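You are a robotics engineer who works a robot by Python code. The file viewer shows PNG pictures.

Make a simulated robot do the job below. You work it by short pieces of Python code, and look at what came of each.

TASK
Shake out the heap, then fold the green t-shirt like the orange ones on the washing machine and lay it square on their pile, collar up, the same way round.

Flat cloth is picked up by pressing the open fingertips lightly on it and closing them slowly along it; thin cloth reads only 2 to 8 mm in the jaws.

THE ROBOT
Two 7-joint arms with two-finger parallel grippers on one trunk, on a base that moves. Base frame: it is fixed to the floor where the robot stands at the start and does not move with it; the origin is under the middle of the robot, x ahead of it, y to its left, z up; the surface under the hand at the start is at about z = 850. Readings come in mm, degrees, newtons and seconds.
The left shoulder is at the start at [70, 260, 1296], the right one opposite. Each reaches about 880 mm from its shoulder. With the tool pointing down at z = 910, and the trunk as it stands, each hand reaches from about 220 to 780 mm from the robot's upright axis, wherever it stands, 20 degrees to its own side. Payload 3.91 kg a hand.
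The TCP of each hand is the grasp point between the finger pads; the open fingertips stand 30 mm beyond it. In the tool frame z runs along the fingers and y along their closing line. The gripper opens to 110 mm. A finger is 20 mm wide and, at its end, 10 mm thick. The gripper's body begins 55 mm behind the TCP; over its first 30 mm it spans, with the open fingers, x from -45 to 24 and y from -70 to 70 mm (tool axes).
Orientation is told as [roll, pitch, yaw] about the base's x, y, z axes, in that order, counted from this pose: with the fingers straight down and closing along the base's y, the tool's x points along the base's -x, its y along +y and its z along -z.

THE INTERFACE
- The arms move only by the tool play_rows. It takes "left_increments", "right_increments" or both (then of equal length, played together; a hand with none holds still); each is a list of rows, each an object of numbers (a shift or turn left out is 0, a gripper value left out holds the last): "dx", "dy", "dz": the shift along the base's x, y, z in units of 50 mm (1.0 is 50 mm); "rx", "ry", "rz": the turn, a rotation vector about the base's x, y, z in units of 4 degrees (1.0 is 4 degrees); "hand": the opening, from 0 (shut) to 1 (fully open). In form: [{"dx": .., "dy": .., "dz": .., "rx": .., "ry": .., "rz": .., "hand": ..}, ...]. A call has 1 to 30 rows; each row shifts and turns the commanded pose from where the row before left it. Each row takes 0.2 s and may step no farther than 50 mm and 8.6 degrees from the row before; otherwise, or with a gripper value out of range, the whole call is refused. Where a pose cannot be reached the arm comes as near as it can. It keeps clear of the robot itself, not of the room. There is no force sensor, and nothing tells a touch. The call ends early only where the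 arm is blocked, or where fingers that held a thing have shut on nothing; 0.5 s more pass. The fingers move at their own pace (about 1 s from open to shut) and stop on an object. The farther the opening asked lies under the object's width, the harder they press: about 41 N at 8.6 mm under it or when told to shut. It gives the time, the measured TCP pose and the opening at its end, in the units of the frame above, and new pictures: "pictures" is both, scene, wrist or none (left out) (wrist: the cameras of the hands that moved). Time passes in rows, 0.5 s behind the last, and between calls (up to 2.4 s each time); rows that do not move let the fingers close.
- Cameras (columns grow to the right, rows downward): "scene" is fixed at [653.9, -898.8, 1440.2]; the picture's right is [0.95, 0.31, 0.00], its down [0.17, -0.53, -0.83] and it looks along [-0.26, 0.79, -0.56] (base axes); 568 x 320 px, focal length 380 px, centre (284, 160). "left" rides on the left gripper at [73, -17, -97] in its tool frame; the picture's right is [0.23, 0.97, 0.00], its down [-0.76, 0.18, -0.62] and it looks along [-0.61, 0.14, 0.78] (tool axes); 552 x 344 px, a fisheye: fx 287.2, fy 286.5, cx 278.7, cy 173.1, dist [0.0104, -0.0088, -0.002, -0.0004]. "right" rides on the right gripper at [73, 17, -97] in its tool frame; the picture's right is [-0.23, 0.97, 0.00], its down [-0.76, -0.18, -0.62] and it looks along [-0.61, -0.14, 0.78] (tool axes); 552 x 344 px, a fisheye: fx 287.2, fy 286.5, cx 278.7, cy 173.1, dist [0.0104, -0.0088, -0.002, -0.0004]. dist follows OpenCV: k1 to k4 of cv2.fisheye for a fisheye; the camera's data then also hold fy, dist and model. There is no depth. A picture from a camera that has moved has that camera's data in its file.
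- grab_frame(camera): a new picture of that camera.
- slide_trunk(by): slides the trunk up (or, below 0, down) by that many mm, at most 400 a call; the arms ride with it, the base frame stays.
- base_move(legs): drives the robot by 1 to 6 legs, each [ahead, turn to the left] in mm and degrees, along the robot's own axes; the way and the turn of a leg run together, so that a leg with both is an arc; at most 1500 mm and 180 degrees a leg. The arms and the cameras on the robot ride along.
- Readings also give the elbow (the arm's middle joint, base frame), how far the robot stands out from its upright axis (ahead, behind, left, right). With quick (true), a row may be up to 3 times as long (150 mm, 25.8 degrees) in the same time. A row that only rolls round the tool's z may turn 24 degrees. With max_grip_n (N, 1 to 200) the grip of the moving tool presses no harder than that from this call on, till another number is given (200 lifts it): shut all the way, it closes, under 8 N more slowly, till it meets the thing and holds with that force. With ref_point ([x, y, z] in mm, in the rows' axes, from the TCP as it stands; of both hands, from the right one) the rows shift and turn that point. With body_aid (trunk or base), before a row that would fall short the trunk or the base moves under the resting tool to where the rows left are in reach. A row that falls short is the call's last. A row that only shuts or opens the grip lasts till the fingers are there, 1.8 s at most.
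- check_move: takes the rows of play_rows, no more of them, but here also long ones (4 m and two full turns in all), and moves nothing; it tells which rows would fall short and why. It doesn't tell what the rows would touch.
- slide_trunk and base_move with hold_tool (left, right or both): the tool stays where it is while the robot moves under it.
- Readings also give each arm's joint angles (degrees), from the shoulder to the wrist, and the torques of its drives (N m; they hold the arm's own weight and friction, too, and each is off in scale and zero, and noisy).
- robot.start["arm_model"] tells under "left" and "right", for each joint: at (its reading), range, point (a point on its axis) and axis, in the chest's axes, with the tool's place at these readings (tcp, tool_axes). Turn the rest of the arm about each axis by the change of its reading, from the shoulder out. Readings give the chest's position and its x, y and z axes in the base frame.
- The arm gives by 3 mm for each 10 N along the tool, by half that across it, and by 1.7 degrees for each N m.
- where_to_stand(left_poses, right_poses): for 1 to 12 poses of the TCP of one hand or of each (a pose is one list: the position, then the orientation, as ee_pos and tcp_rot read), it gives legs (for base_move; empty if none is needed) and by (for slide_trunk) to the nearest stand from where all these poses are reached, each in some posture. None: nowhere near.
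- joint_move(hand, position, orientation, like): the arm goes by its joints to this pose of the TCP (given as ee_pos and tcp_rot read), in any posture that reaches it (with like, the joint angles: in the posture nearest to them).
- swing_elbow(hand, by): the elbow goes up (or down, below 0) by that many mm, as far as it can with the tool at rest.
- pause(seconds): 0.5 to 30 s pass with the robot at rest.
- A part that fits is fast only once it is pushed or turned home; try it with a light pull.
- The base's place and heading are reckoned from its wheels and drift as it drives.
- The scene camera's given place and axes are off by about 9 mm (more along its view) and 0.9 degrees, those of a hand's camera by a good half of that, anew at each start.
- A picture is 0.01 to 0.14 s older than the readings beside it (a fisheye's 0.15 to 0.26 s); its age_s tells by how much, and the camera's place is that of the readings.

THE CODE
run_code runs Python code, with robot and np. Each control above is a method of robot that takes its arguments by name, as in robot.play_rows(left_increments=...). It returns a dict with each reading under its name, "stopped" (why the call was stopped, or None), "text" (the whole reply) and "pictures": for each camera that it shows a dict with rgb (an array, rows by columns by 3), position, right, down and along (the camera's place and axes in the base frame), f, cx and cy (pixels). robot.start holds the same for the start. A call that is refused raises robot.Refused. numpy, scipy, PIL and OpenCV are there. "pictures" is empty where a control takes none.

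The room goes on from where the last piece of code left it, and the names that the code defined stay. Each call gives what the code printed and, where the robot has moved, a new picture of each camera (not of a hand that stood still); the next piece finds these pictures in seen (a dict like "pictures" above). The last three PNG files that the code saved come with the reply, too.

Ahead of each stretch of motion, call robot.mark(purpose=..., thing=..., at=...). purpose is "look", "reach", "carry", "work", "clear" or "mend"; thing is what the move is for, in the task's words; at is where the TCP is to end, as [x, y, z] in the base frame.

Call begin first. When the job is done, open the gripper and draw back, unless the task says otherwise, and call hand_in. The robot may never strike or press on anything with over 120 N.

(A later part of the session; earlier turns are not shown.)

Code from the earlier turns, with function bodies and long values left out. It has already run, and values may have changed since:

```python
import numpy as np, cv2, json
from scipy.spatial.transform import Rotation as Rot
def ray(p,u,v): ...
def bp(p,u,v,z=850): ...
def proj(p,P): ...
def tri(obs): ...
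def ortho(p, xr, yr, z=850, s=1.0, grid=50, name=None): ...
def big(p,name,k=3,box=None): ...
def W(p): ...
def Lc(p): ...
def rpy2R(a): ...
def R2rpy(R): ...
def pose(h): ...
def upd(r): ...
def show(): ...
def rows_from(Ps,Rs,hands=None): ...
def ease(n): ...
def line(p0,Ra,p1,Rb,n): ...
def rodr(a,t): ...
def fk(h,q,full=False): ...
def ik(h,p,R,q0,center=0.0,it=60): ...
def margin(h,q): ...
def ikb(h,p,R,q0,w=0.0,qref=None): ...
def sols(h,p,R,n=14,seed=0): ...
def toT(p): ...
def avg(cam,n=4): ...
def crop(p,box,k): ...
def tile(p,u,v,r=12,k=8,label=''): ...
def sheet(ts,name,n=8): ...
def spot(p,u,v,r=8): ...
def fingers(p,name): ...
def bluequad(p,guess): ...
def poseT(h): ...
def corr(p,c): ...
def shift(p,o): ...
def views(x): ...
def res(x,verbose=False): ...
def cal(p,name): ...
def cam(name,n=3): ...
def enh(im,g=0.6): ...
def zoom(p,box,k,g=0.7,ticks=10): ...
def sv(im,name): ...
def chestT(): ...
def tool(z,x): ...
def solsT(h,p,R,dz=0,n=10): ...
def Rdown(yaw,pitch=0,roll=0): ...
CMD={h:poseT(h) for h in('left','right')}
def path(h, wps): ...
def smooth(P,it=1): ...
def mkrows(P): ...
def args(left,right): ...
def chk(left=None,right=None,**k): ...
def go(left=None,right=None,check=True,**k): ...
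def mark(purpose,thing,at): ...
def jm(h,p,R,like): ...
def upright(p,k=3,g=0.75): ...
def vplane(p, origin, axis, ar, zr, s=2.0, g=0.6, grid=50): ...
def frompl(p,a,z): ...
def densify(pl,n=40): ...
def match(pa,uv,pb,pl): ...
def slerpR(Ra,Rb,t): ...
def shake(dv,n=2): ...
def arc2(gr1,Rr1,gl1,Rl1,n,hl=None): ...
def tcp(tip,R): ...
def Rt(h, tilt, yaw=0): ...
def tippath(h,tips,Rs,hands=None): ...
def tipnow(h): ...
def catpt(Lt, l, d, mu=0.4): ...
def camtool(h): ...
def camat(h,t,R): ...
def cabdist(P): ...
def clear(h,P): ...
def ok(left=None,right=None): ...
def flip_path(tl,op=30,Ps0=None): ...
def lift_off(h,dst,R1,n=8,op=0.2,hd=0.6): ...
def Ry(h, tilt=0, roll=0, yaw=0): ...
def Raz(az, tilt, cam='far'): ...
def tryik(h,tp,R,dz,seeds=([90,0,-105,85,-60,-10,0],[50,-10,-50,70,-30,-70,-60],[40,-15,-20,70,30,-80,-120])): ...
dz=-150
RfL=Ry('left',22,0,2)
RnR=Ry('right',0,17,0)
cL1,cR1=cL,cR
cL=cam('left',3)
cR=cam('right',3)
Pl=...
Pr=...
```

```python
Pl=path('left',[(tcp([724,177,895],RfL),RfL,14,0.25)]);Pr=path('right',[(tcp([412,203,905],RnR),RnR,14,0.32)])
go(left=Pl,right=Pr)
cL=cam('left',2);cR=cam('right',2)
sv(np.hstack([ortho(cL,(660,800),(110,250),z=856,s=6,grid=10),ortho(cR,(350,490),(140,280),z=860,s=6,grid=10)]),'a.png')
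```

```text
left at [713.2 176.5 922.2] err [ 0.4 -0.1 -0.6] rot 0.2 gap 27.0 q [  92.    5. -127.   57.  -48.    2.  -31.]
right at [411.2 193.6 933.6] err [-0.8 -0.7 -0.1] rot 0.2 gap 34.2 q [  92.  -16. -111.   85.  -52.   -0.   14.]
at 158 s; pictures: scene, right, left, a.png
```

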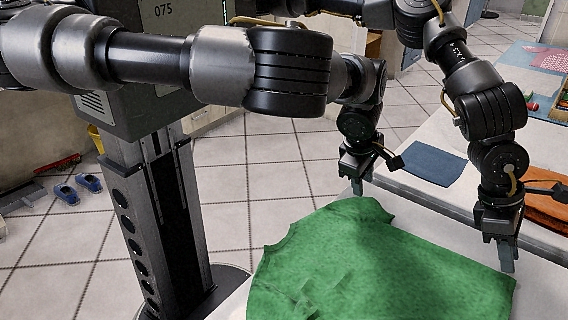

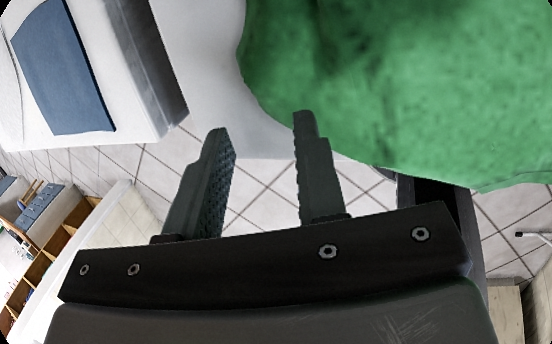

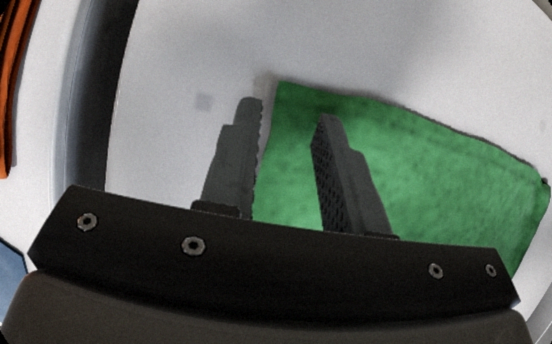

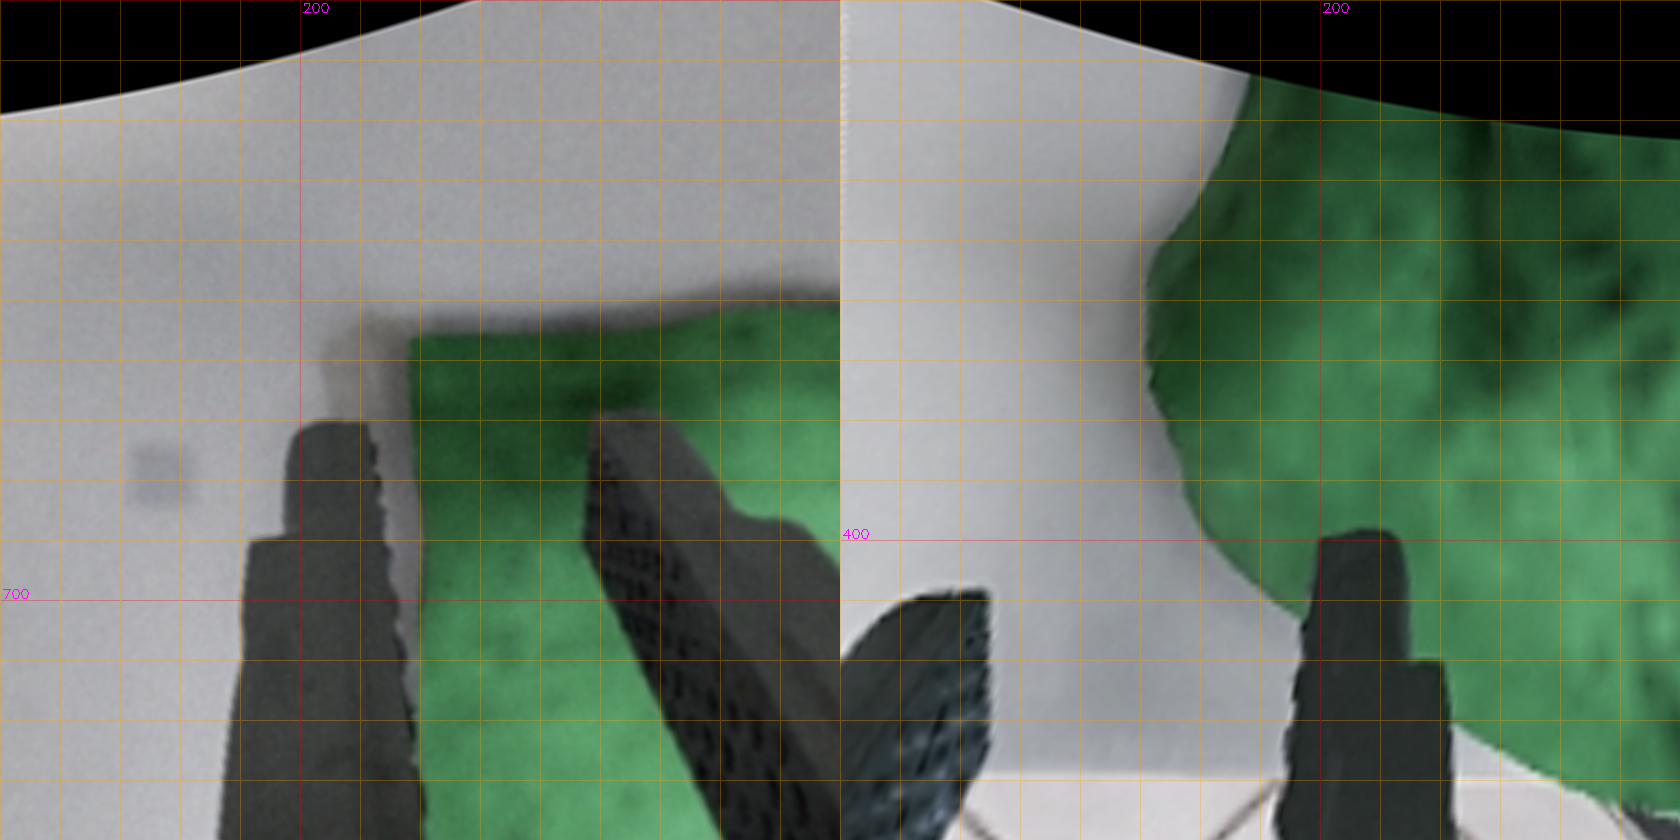

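```python
def ysign(R,d): 
    y=R[:,1];return y*np.sign(y@np.array(d,float))
def pinch_wps(inner,R,op,outdir,ndown=3,nclose=5,sink=0):
    # inner: tip point of the inner finger's pad; the outer finger sweeps toward it
    y=ysign(R,outdir);inner=np.array(inner,float)
    a=tcp(inner+y*op/2,R);b=tcp(inner+y*2.5-[0,0,sink],R)
    return [(a+[0,0,12],R,ndown-1,op/110),(a,R,1),(None,None,1),(b,R,nclose,0.03),(None,None,1,0.0)]
RnR=Ry('right',0,10,0)
Pl=path('left',pinch_wps([727,163,856],RfL,27,[0,1,0]));Pr=path('right',pinch_wps([413,203,856.5],RnR,30,[0,1,0],sink=2))
go(left=Pl,right=Pr)
cL=cam('left',1);cR=cam('right',1);cS=cam('scene',1)
sv(np.hstack([zoom(cL,(220,40,370,170),6,0.6),zoom(cR,(190,40,340,170),6,0.6)]),'a.png')
```

```text
left at [715.7 164.3 883.9] err [ 0.1 -0.8  0.1] rot 0.3 gap 1.8 q [  87.    2. -128.   50.  -45.    3.  -32.]
right at [412.  200.  884.9] err [-1.  -0.2  0.4] rot 0.4 gap 1.8 q [  81.  -21. -106.   70.  -64.   -4.    3.]
at 161 s; pictures: scene, right, left, a.png
```

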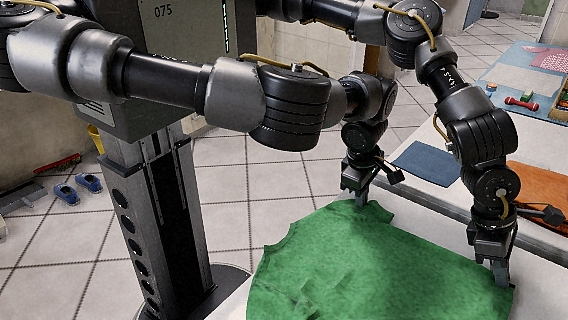

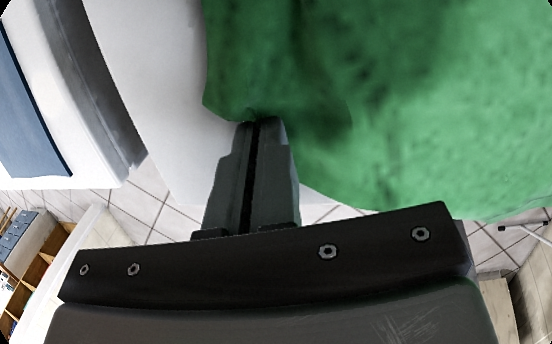

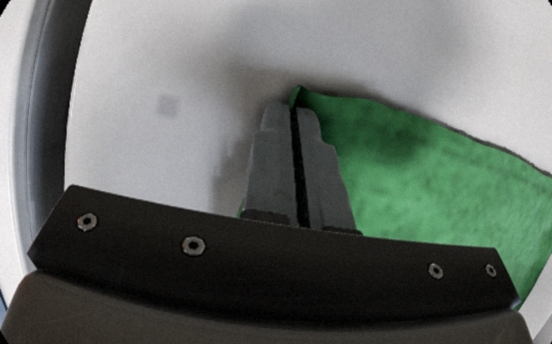

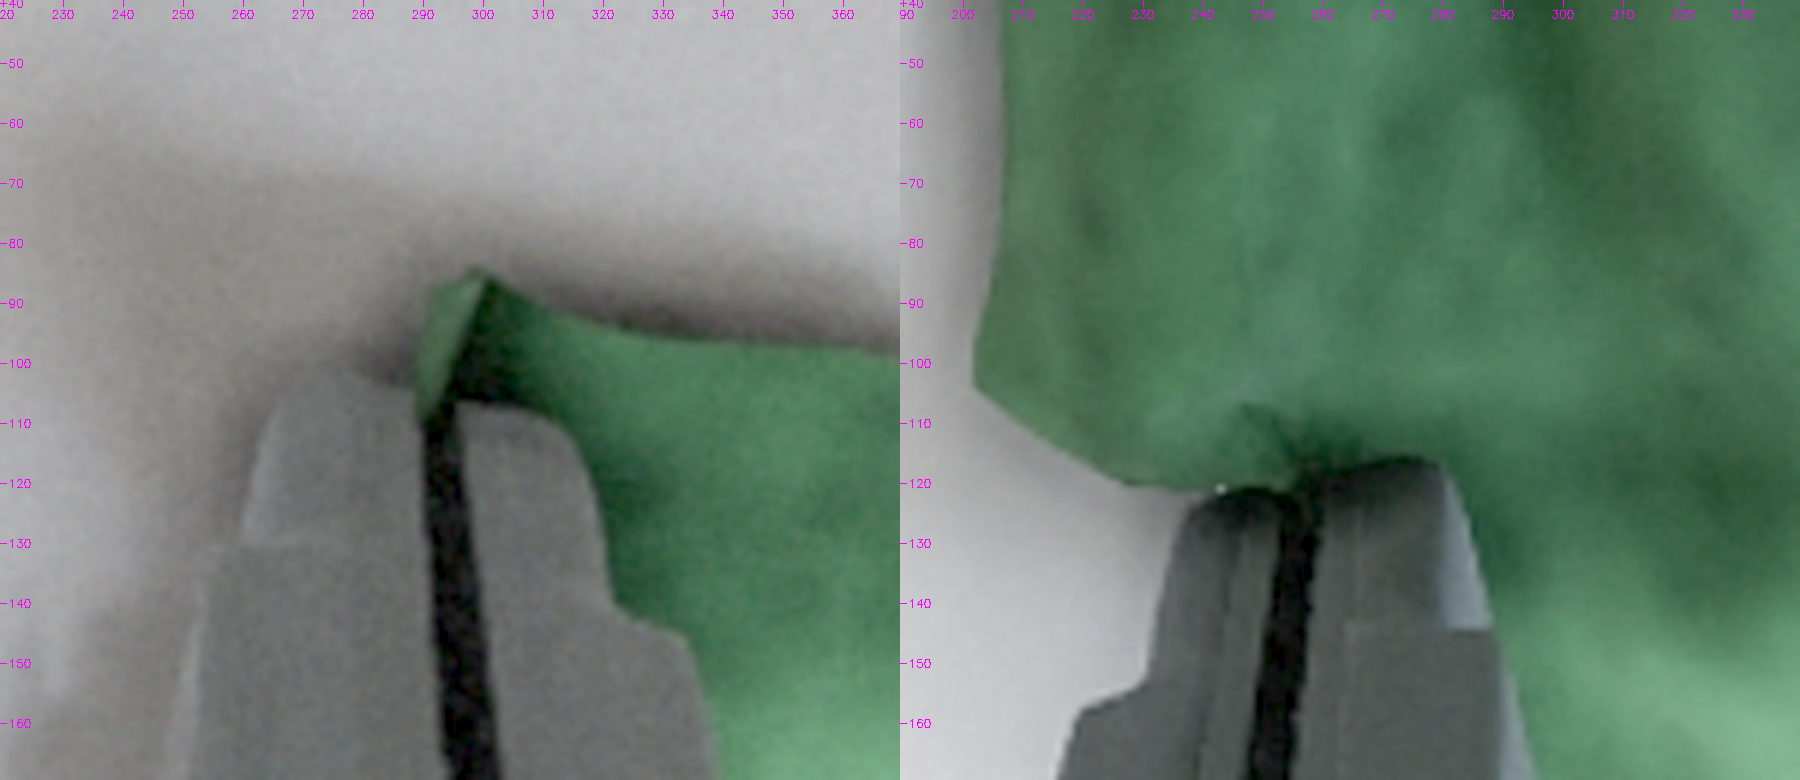

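```python
def foldpts(A,B,H,ts):
    return [A+(B-A)*(1-np.cos(np.pi*t))/2+np.array([0,0,H*np.sin(np.pi*t)]) for t in ts]
AL_,AR_=tipnow('left'),tipnow('right')
BL_,BR_=np.array([731,58,868.]),np.array([419,-8,868.])
ts=ease(15)[1:]
FL=foldpts(AL_,BL_,42,ts);FR=foldpts(AR_,BR_,80,ts)
RsL=[Ry('left',22+4*t,8*t,2) for t in ts];RsR=[Ry('right',0,10+20*t,0) for t in ts]
print(ok(tippath('left',FL,RsL),tippath('right',FR,RsR)))
mark('work','the green t-shirt (fold the left side in)',tcp(BL_,RsL[-1]))
go(left=tippath('left',FL[:4],RsL[:4]),right=tippath('right',FR[:4],RsR[:4]))
cS=cam('scene',1);sv(zoom(cS,(240,140,568,320),5,0.65,20),'a.png')
```

```text
every row is in reach
left at [716.4 148.  914.2] err [ 0.6 -0.3 -0.9] rot 0.2 gap 1.8 q [  90.    0. -127.   52.  -50.    2.  -30.]
right at [412.7 165.7 942.3] err [-1.2 -0.7 -0.1] rot 0.3 gap 1.8 q [  86.  -11. -100.   88.  -66.   -6.    9.]
at 163 s; pictures: scene, right, left, a.png
```

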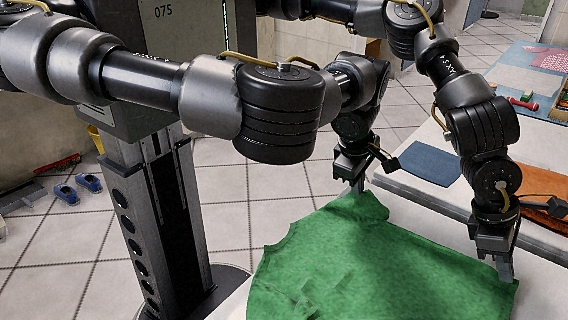

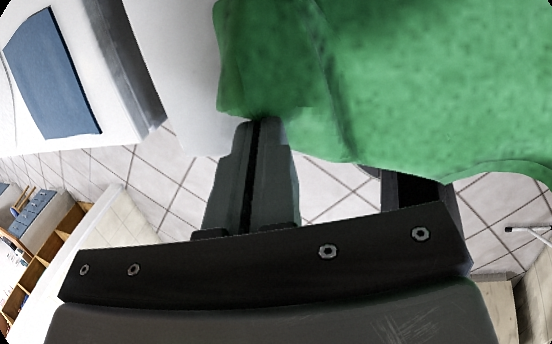

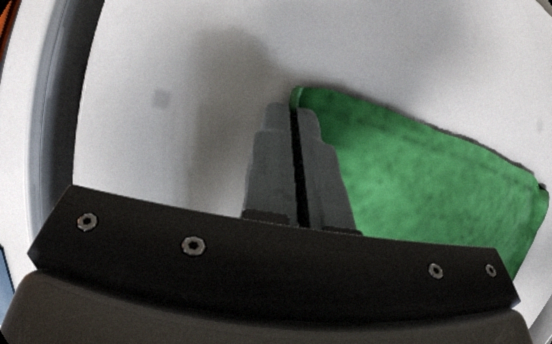

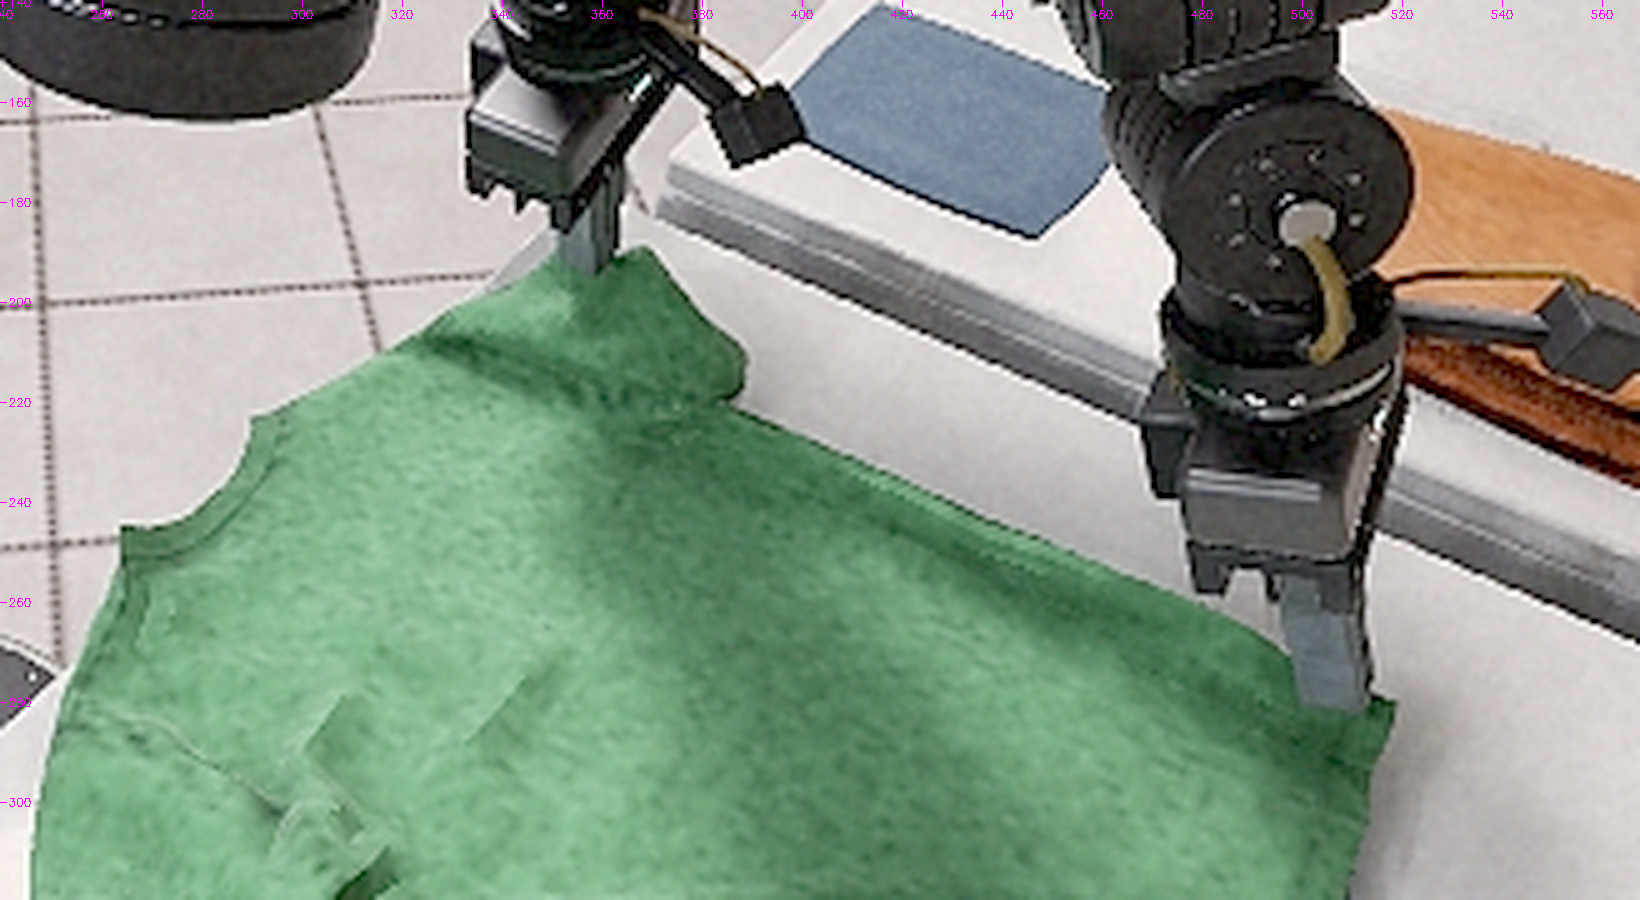

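```python
go(left=tippath('left',FL[4:],RsL[4:]),right=tippath('right',FR[4:],RsR[4:]))
cS=cam('scene',2);cL=cam('left',2);cR=cam('right',2)
sv(zoom(cS,(240,140,568,320),5,0.65,20),'a.png')
sv(np.hstack([ortho(cL,(560,800),(-60,200),z=862,s=3.3,grid=10),ortho(cR,(290,530),(-80,180),z=862,s=3.3,grid=10)]),'b.png')
```

```text
left at [717.8  53.2 893.8] err [-0.3 -0.1 -0.9] rot 0.1 gap 1.8 q [  81.  -23. -146.   21.  -51.   16.  -23.]
right at [418.2 -23.8 893.5] err [-0.8 -0.8 -0.5] rot 0.4 gap 1.8 q [ 73.  28. -98. 114. -49. -16. -13.]
at 166 s; pictures: scene, right, left, a.png, b.png
```

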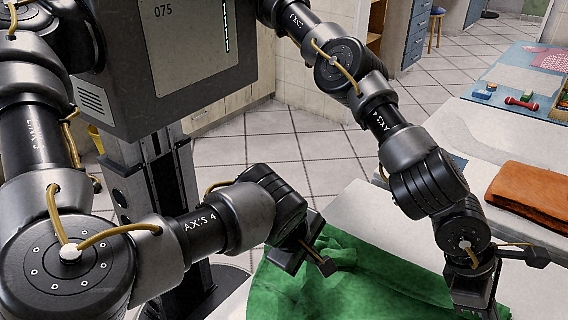

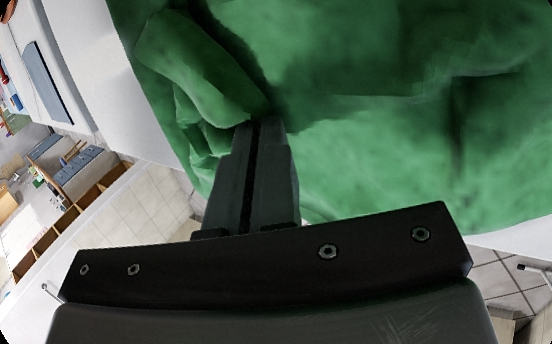

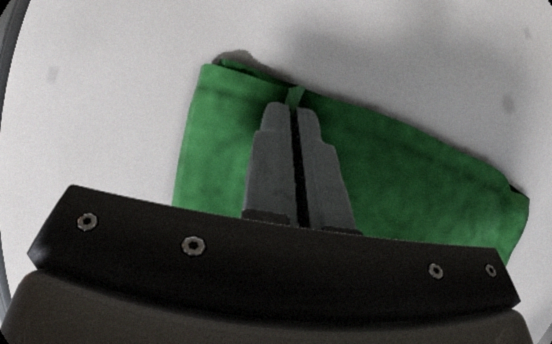

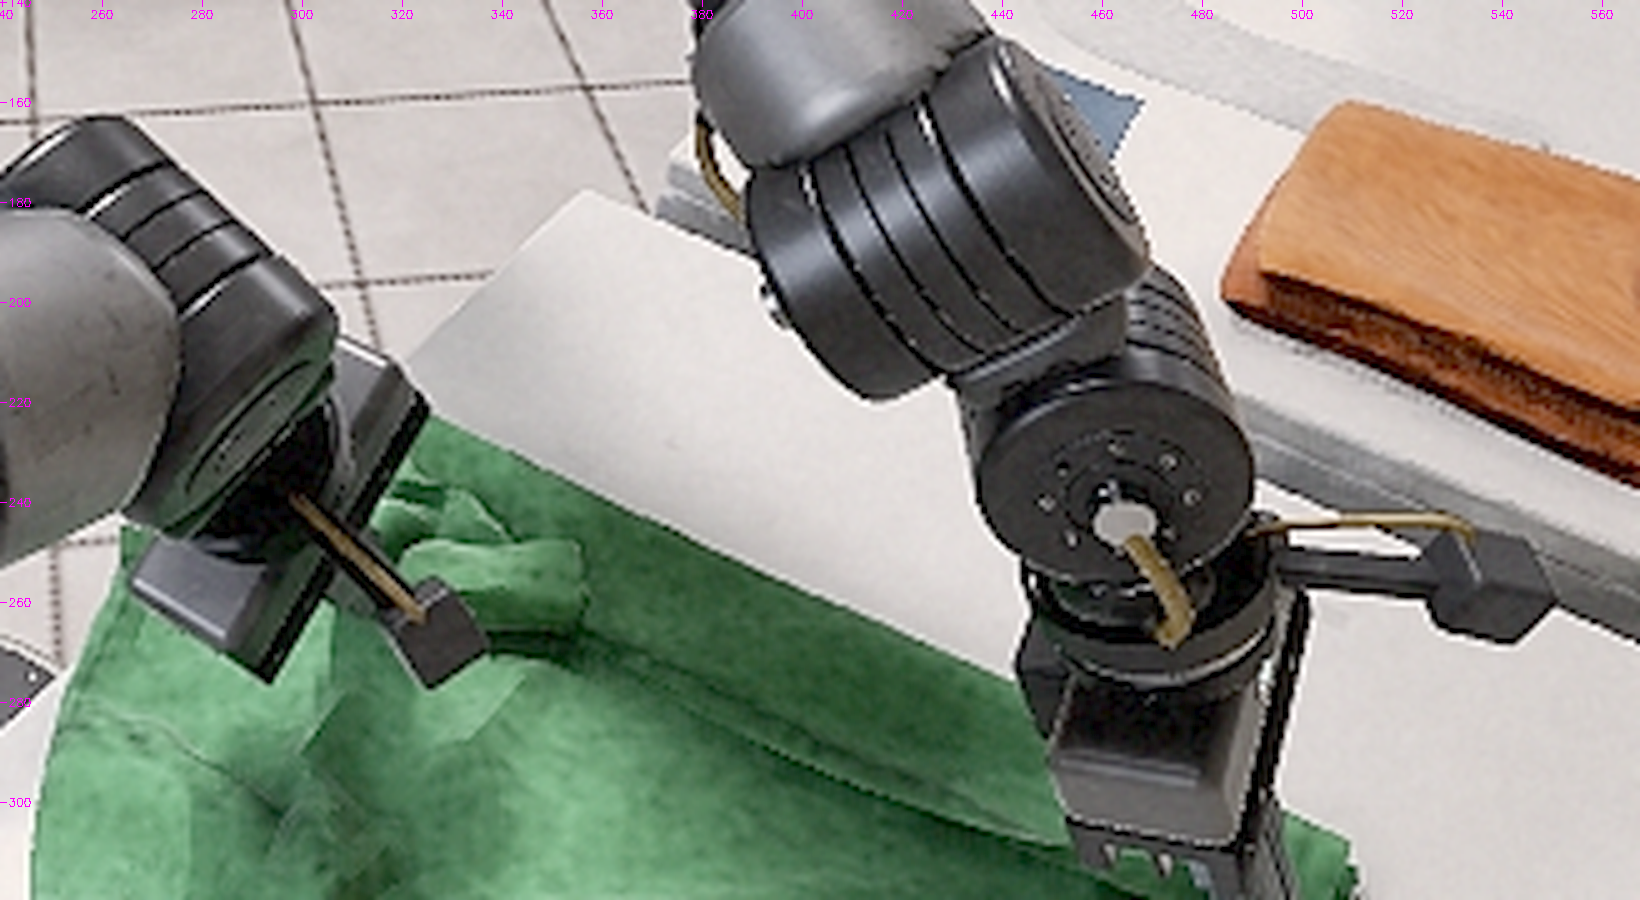

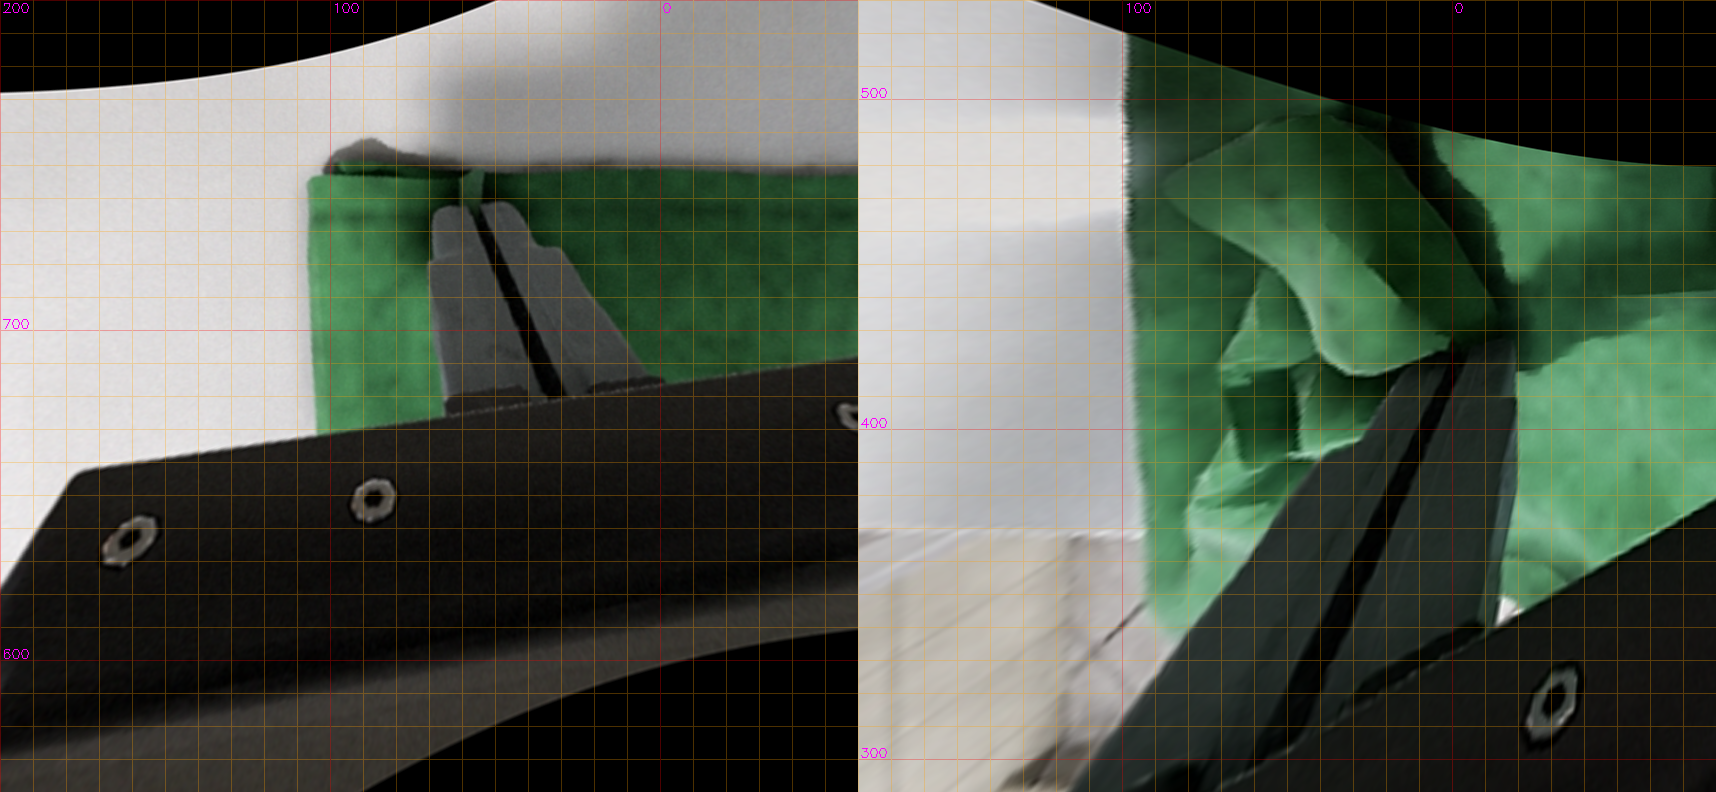

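```python
def release(h,shift,dst,R1,n,op=0.2,hd=0.3,up=22):
    p,R=CMD[h];p=p+shift
    return path(h,[(p,R,1),(None,None,1,op),(None,None,1),(p+[0,0,up],R,1),(dst,R1,n,hd)])
Pl=release('left',np.array([0,7,0]),tcp([620,130,1010],Ry('left',15)),Ry('left',15),6)
Pr=release('right',np.array([0,6,0]),tcp([450,-30,990],Ry('right',0,10)),Ry('right',0,10),6)
mark('clear','the green t-shirt (left side folded)',Pl[0][-1])
go(left=Pl,right=Pr)
cS=cam('scene',2);cL=cam('left',2);cR=cam('right',2)
sv(zoom(cS,(240,140,568,320),5,0.65,20),'a.png')
sv(np.hstack([ortho(cL,(300,600),(-120,160),z=868,s=3,grid=10),ortho(cR,(300,600),(-120,160),z=868,s=3,grid=10)]),'b.png')
```

```text
left at [ 612.6  129.8 1038.5] err [ 0.4 -0.2 -0.5] rot 0.4 gap 33.8 q [ 103.   11. -109.   84.  -70.    0.  -18.]
right at [ 449.2  -35.9 1019.7] err [-0.8 -0.7  0.2] rot 0.4 gap 32.8 q [  99.   16. -101.  114.  -69.    3.    9.]
at 170 s; pictures: scene, right, left, a.png, b.png
```

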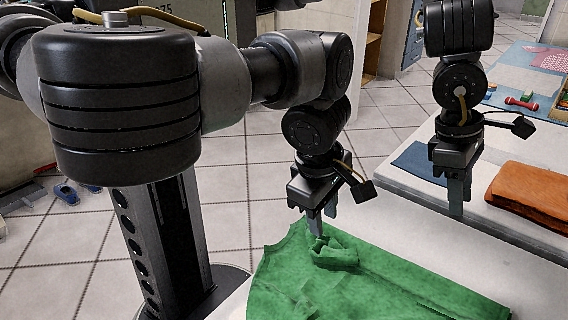

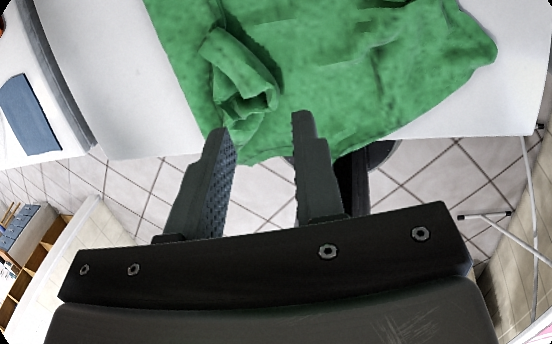

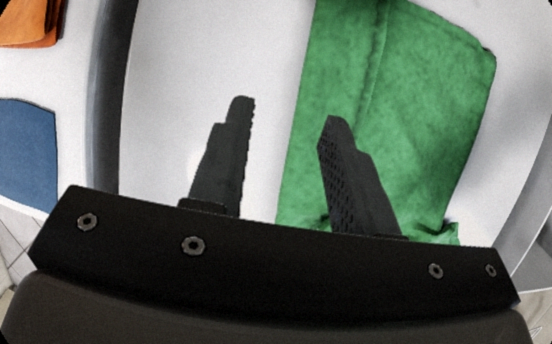

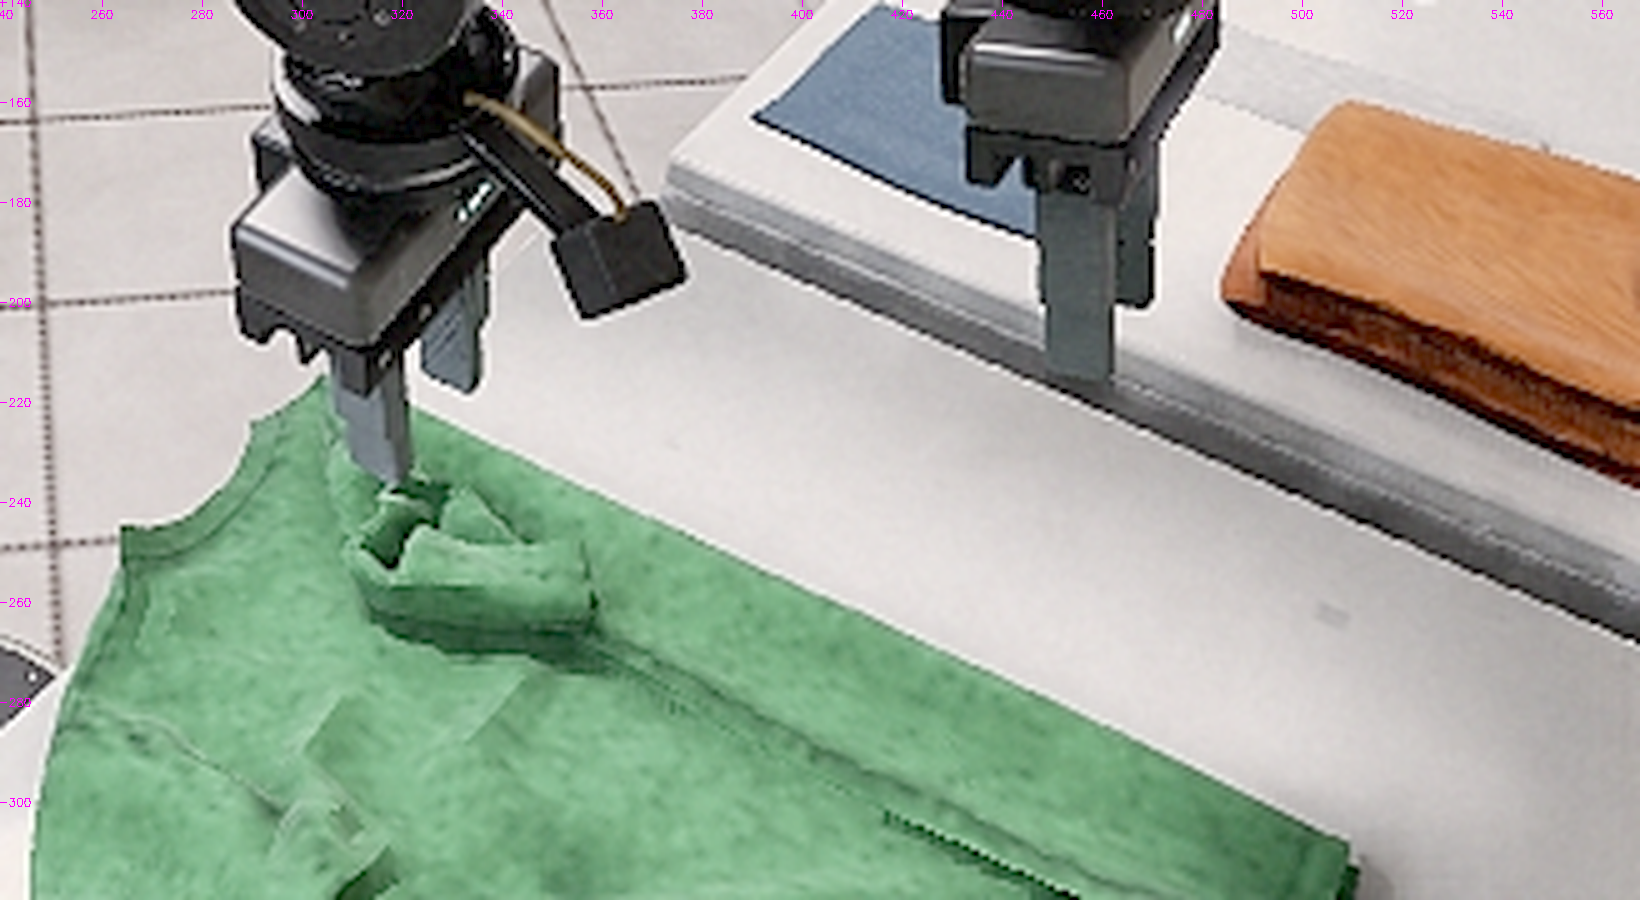

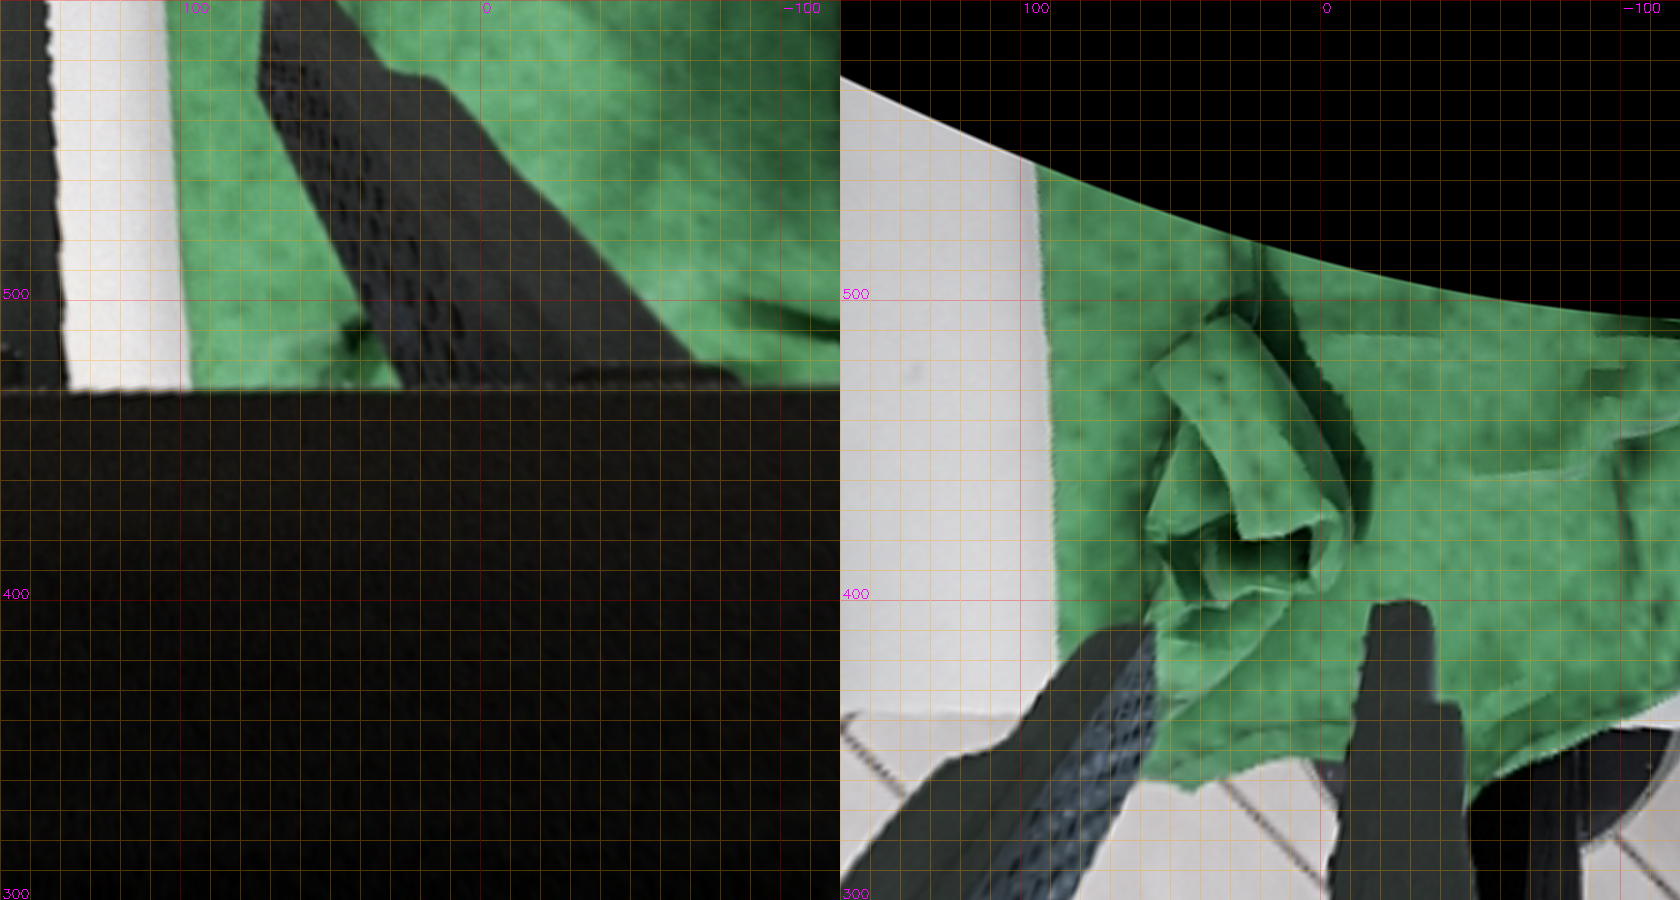

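```python
cS=cam('scene',6);cR=cam('right',6)
sv(np.hstack([zoom(cS,(295,220,370,280),12,0.7,5),zoom(cR,(190,15,300,135),6,0.7,10)]),'a.png')
print(cR['position'])
```

```text
[ 523.1  -79.2 1112.2]
at 170 s; pictures: a.png
```

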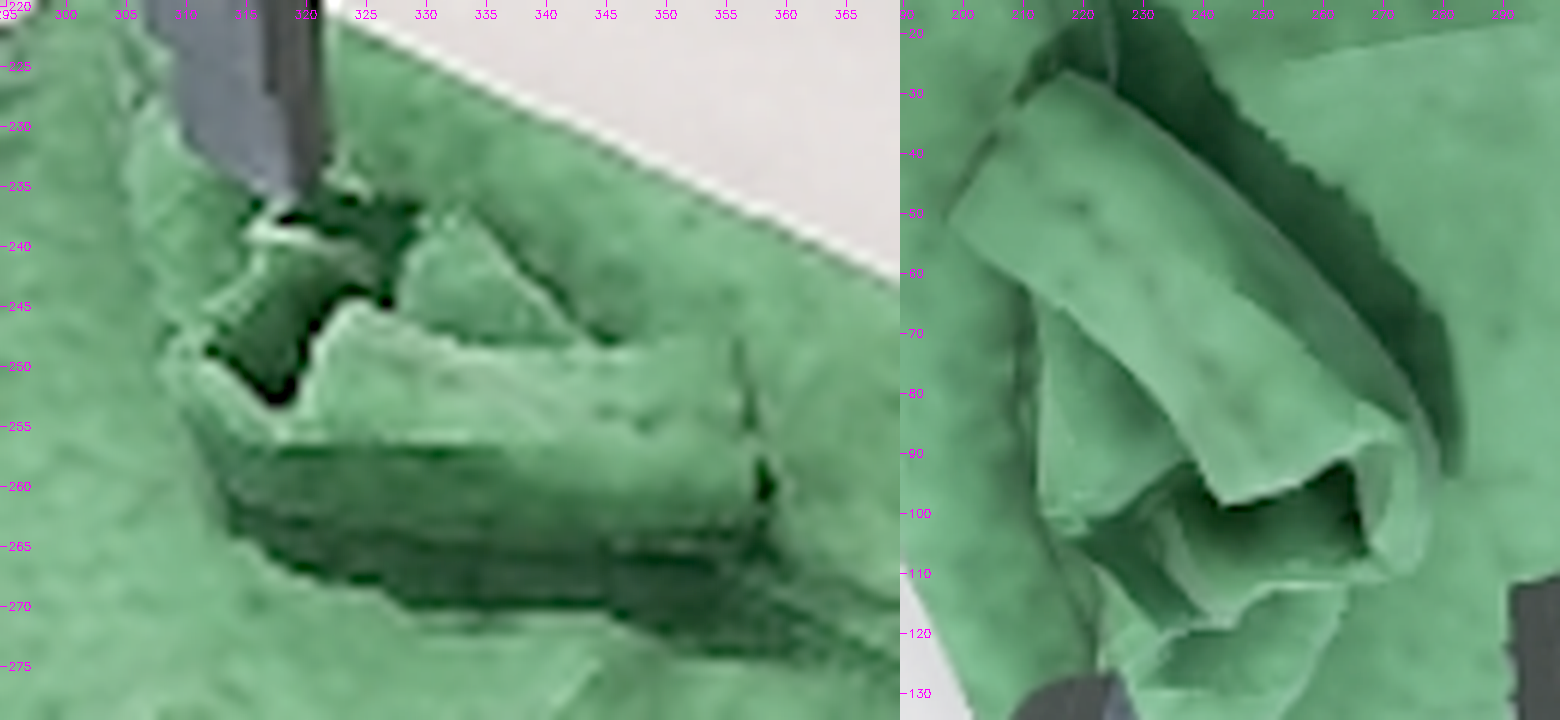

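```python
for n_,a,b in[('A',(243,98),(324,244.5)),('B',(216,103),(332,236.5)),('C',(197,51),(356,248)),('D',(235,120),(316,238.5)),('E fold',(272,88),(317,256)),('F',(217,27),(358,259))]:
    print(n_,tri([(cR,*a),(cS,*b)]))
print('left fold edge',[bp(cS,*uv,862).round() for uv in[(322,221),(380,251),(440,276),(508,308)]])
print([bp(cR,*uv,862).round() for uv in[(143,0),(170,60),(203,135)]],[bp(cL,*uv,862).round() for uv in[(316,0),(297,100),(276,222)]])
```

```text
A (array([424.7,  22. , 877.9]), [0.4, 0.4])
B (array([423.8,  52.5, 875. ]), [0.3, 0.3])
C (array([480.6,  47.9, 883.2]), [0.3, 0.3])
D (array([385.4,  54.8, 843.1]), [0.3, 0.3])
E fold (array([427.5,  -6.2, 872. ]), [0.6, 0.6])
F (array([498.2,  19.8, 890.2]), [0.6, 0.6])
left fold edge [array([377.,  90., 862.]), array([514.,  88., 862.]), array([629., 101., 862.]), array([743., 105., 862.])]
[array([546.,  98., 862.]), array([476.,  93., 862.]), array([382.,  91., 862.])] [array([713., 110., 862.]), array([611., 104., 862.]), array([469.,  93., 862.])]
at 170 s; pictures: none, as the robot has not moved
```

```python
RfR=Ry('right',24,0,2);Rc_=Ry('left',0,-8,0)
Pr=path('right',[(tcp([712,-128,897],RfR),RfR,11,0.25)])
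Pl=path('left',[(tcp([428,50,912],Rc_),Rc_,11,0.26)])
mark('reach','the green t-shirt (doubled-back left cuff)',tcp([428,48,869],Rc_))
go(left=Pl,right=Pr)
cL=cam('left',2);cR=cam('right',2)
sv(np.hstack([ortho(cL,(360,500),(-30,110),z=874,s=6,grid=10),ortho(cR,(660,800),(-200,-60),z=856,s=6,grid=10)]),'a.png')
```

```text
left at [428.   52.9 940.9] err [ 0.  -1.2 -0.8] rot 0.2 gap 28.1 q [  90.    9. -105.  109.  -68.   -5.    6.]
right at [ 698.9 -129.7  924.1] err [-0.9 -1.2 -0.3] rot 0.2 gap 27.0 q [  91.   13. -117.   68.  -52.  -10.  -33.]
at 172 s; pictures: scene, right, left, a.png
```

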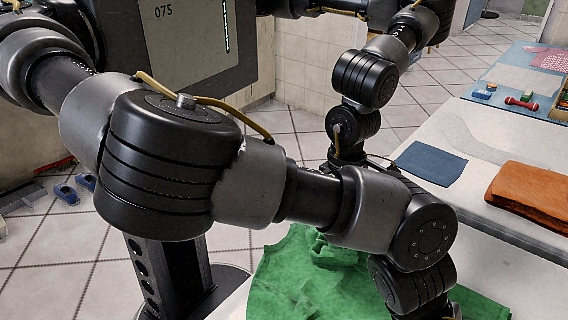

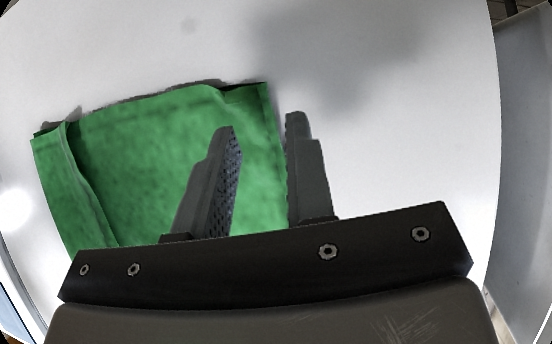

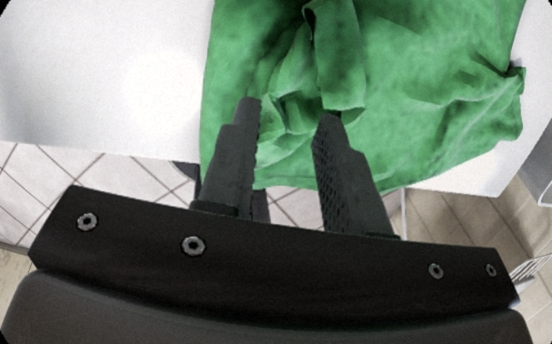

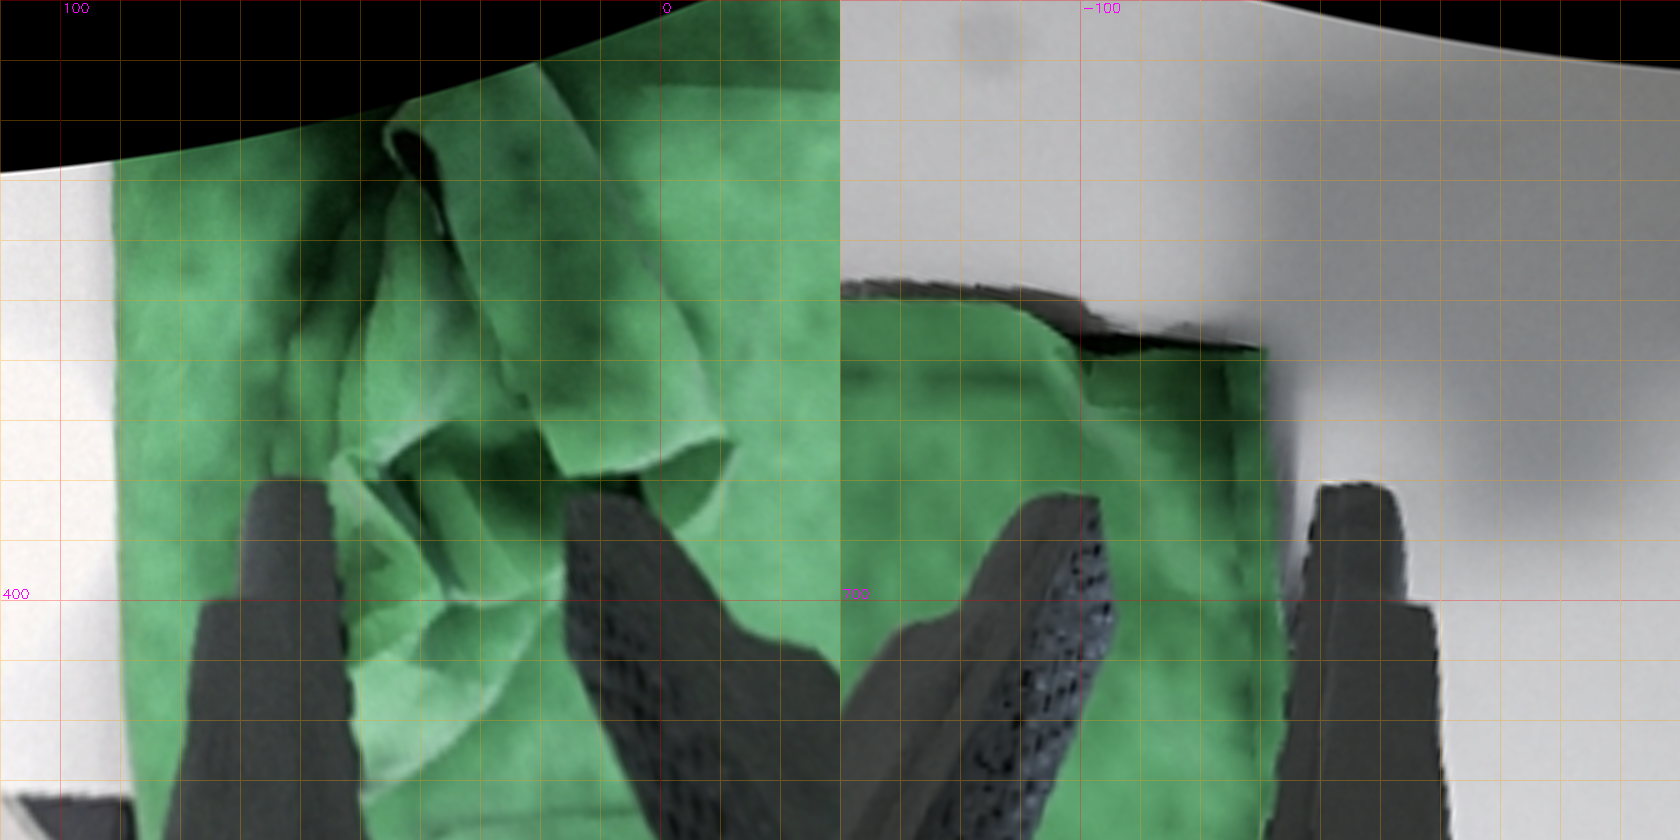

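```python
go(left=path('left',pinch_wps([423,34,871],Rc_,27,[0,1,0],sink=2)))
cL=cam('left',2);sv(zoom(cL,(200,0,400,170),6,0.7),'a.png')
```

```text
left at [423.2  39.9 897.1] err [ 0.2 -0.7 -1.3] rot 0.3 gap 2.2 q [  86.    7. -108.  104.  -65.   -9.    4.]
at 175 s; pictures: scene, left, a.png
```

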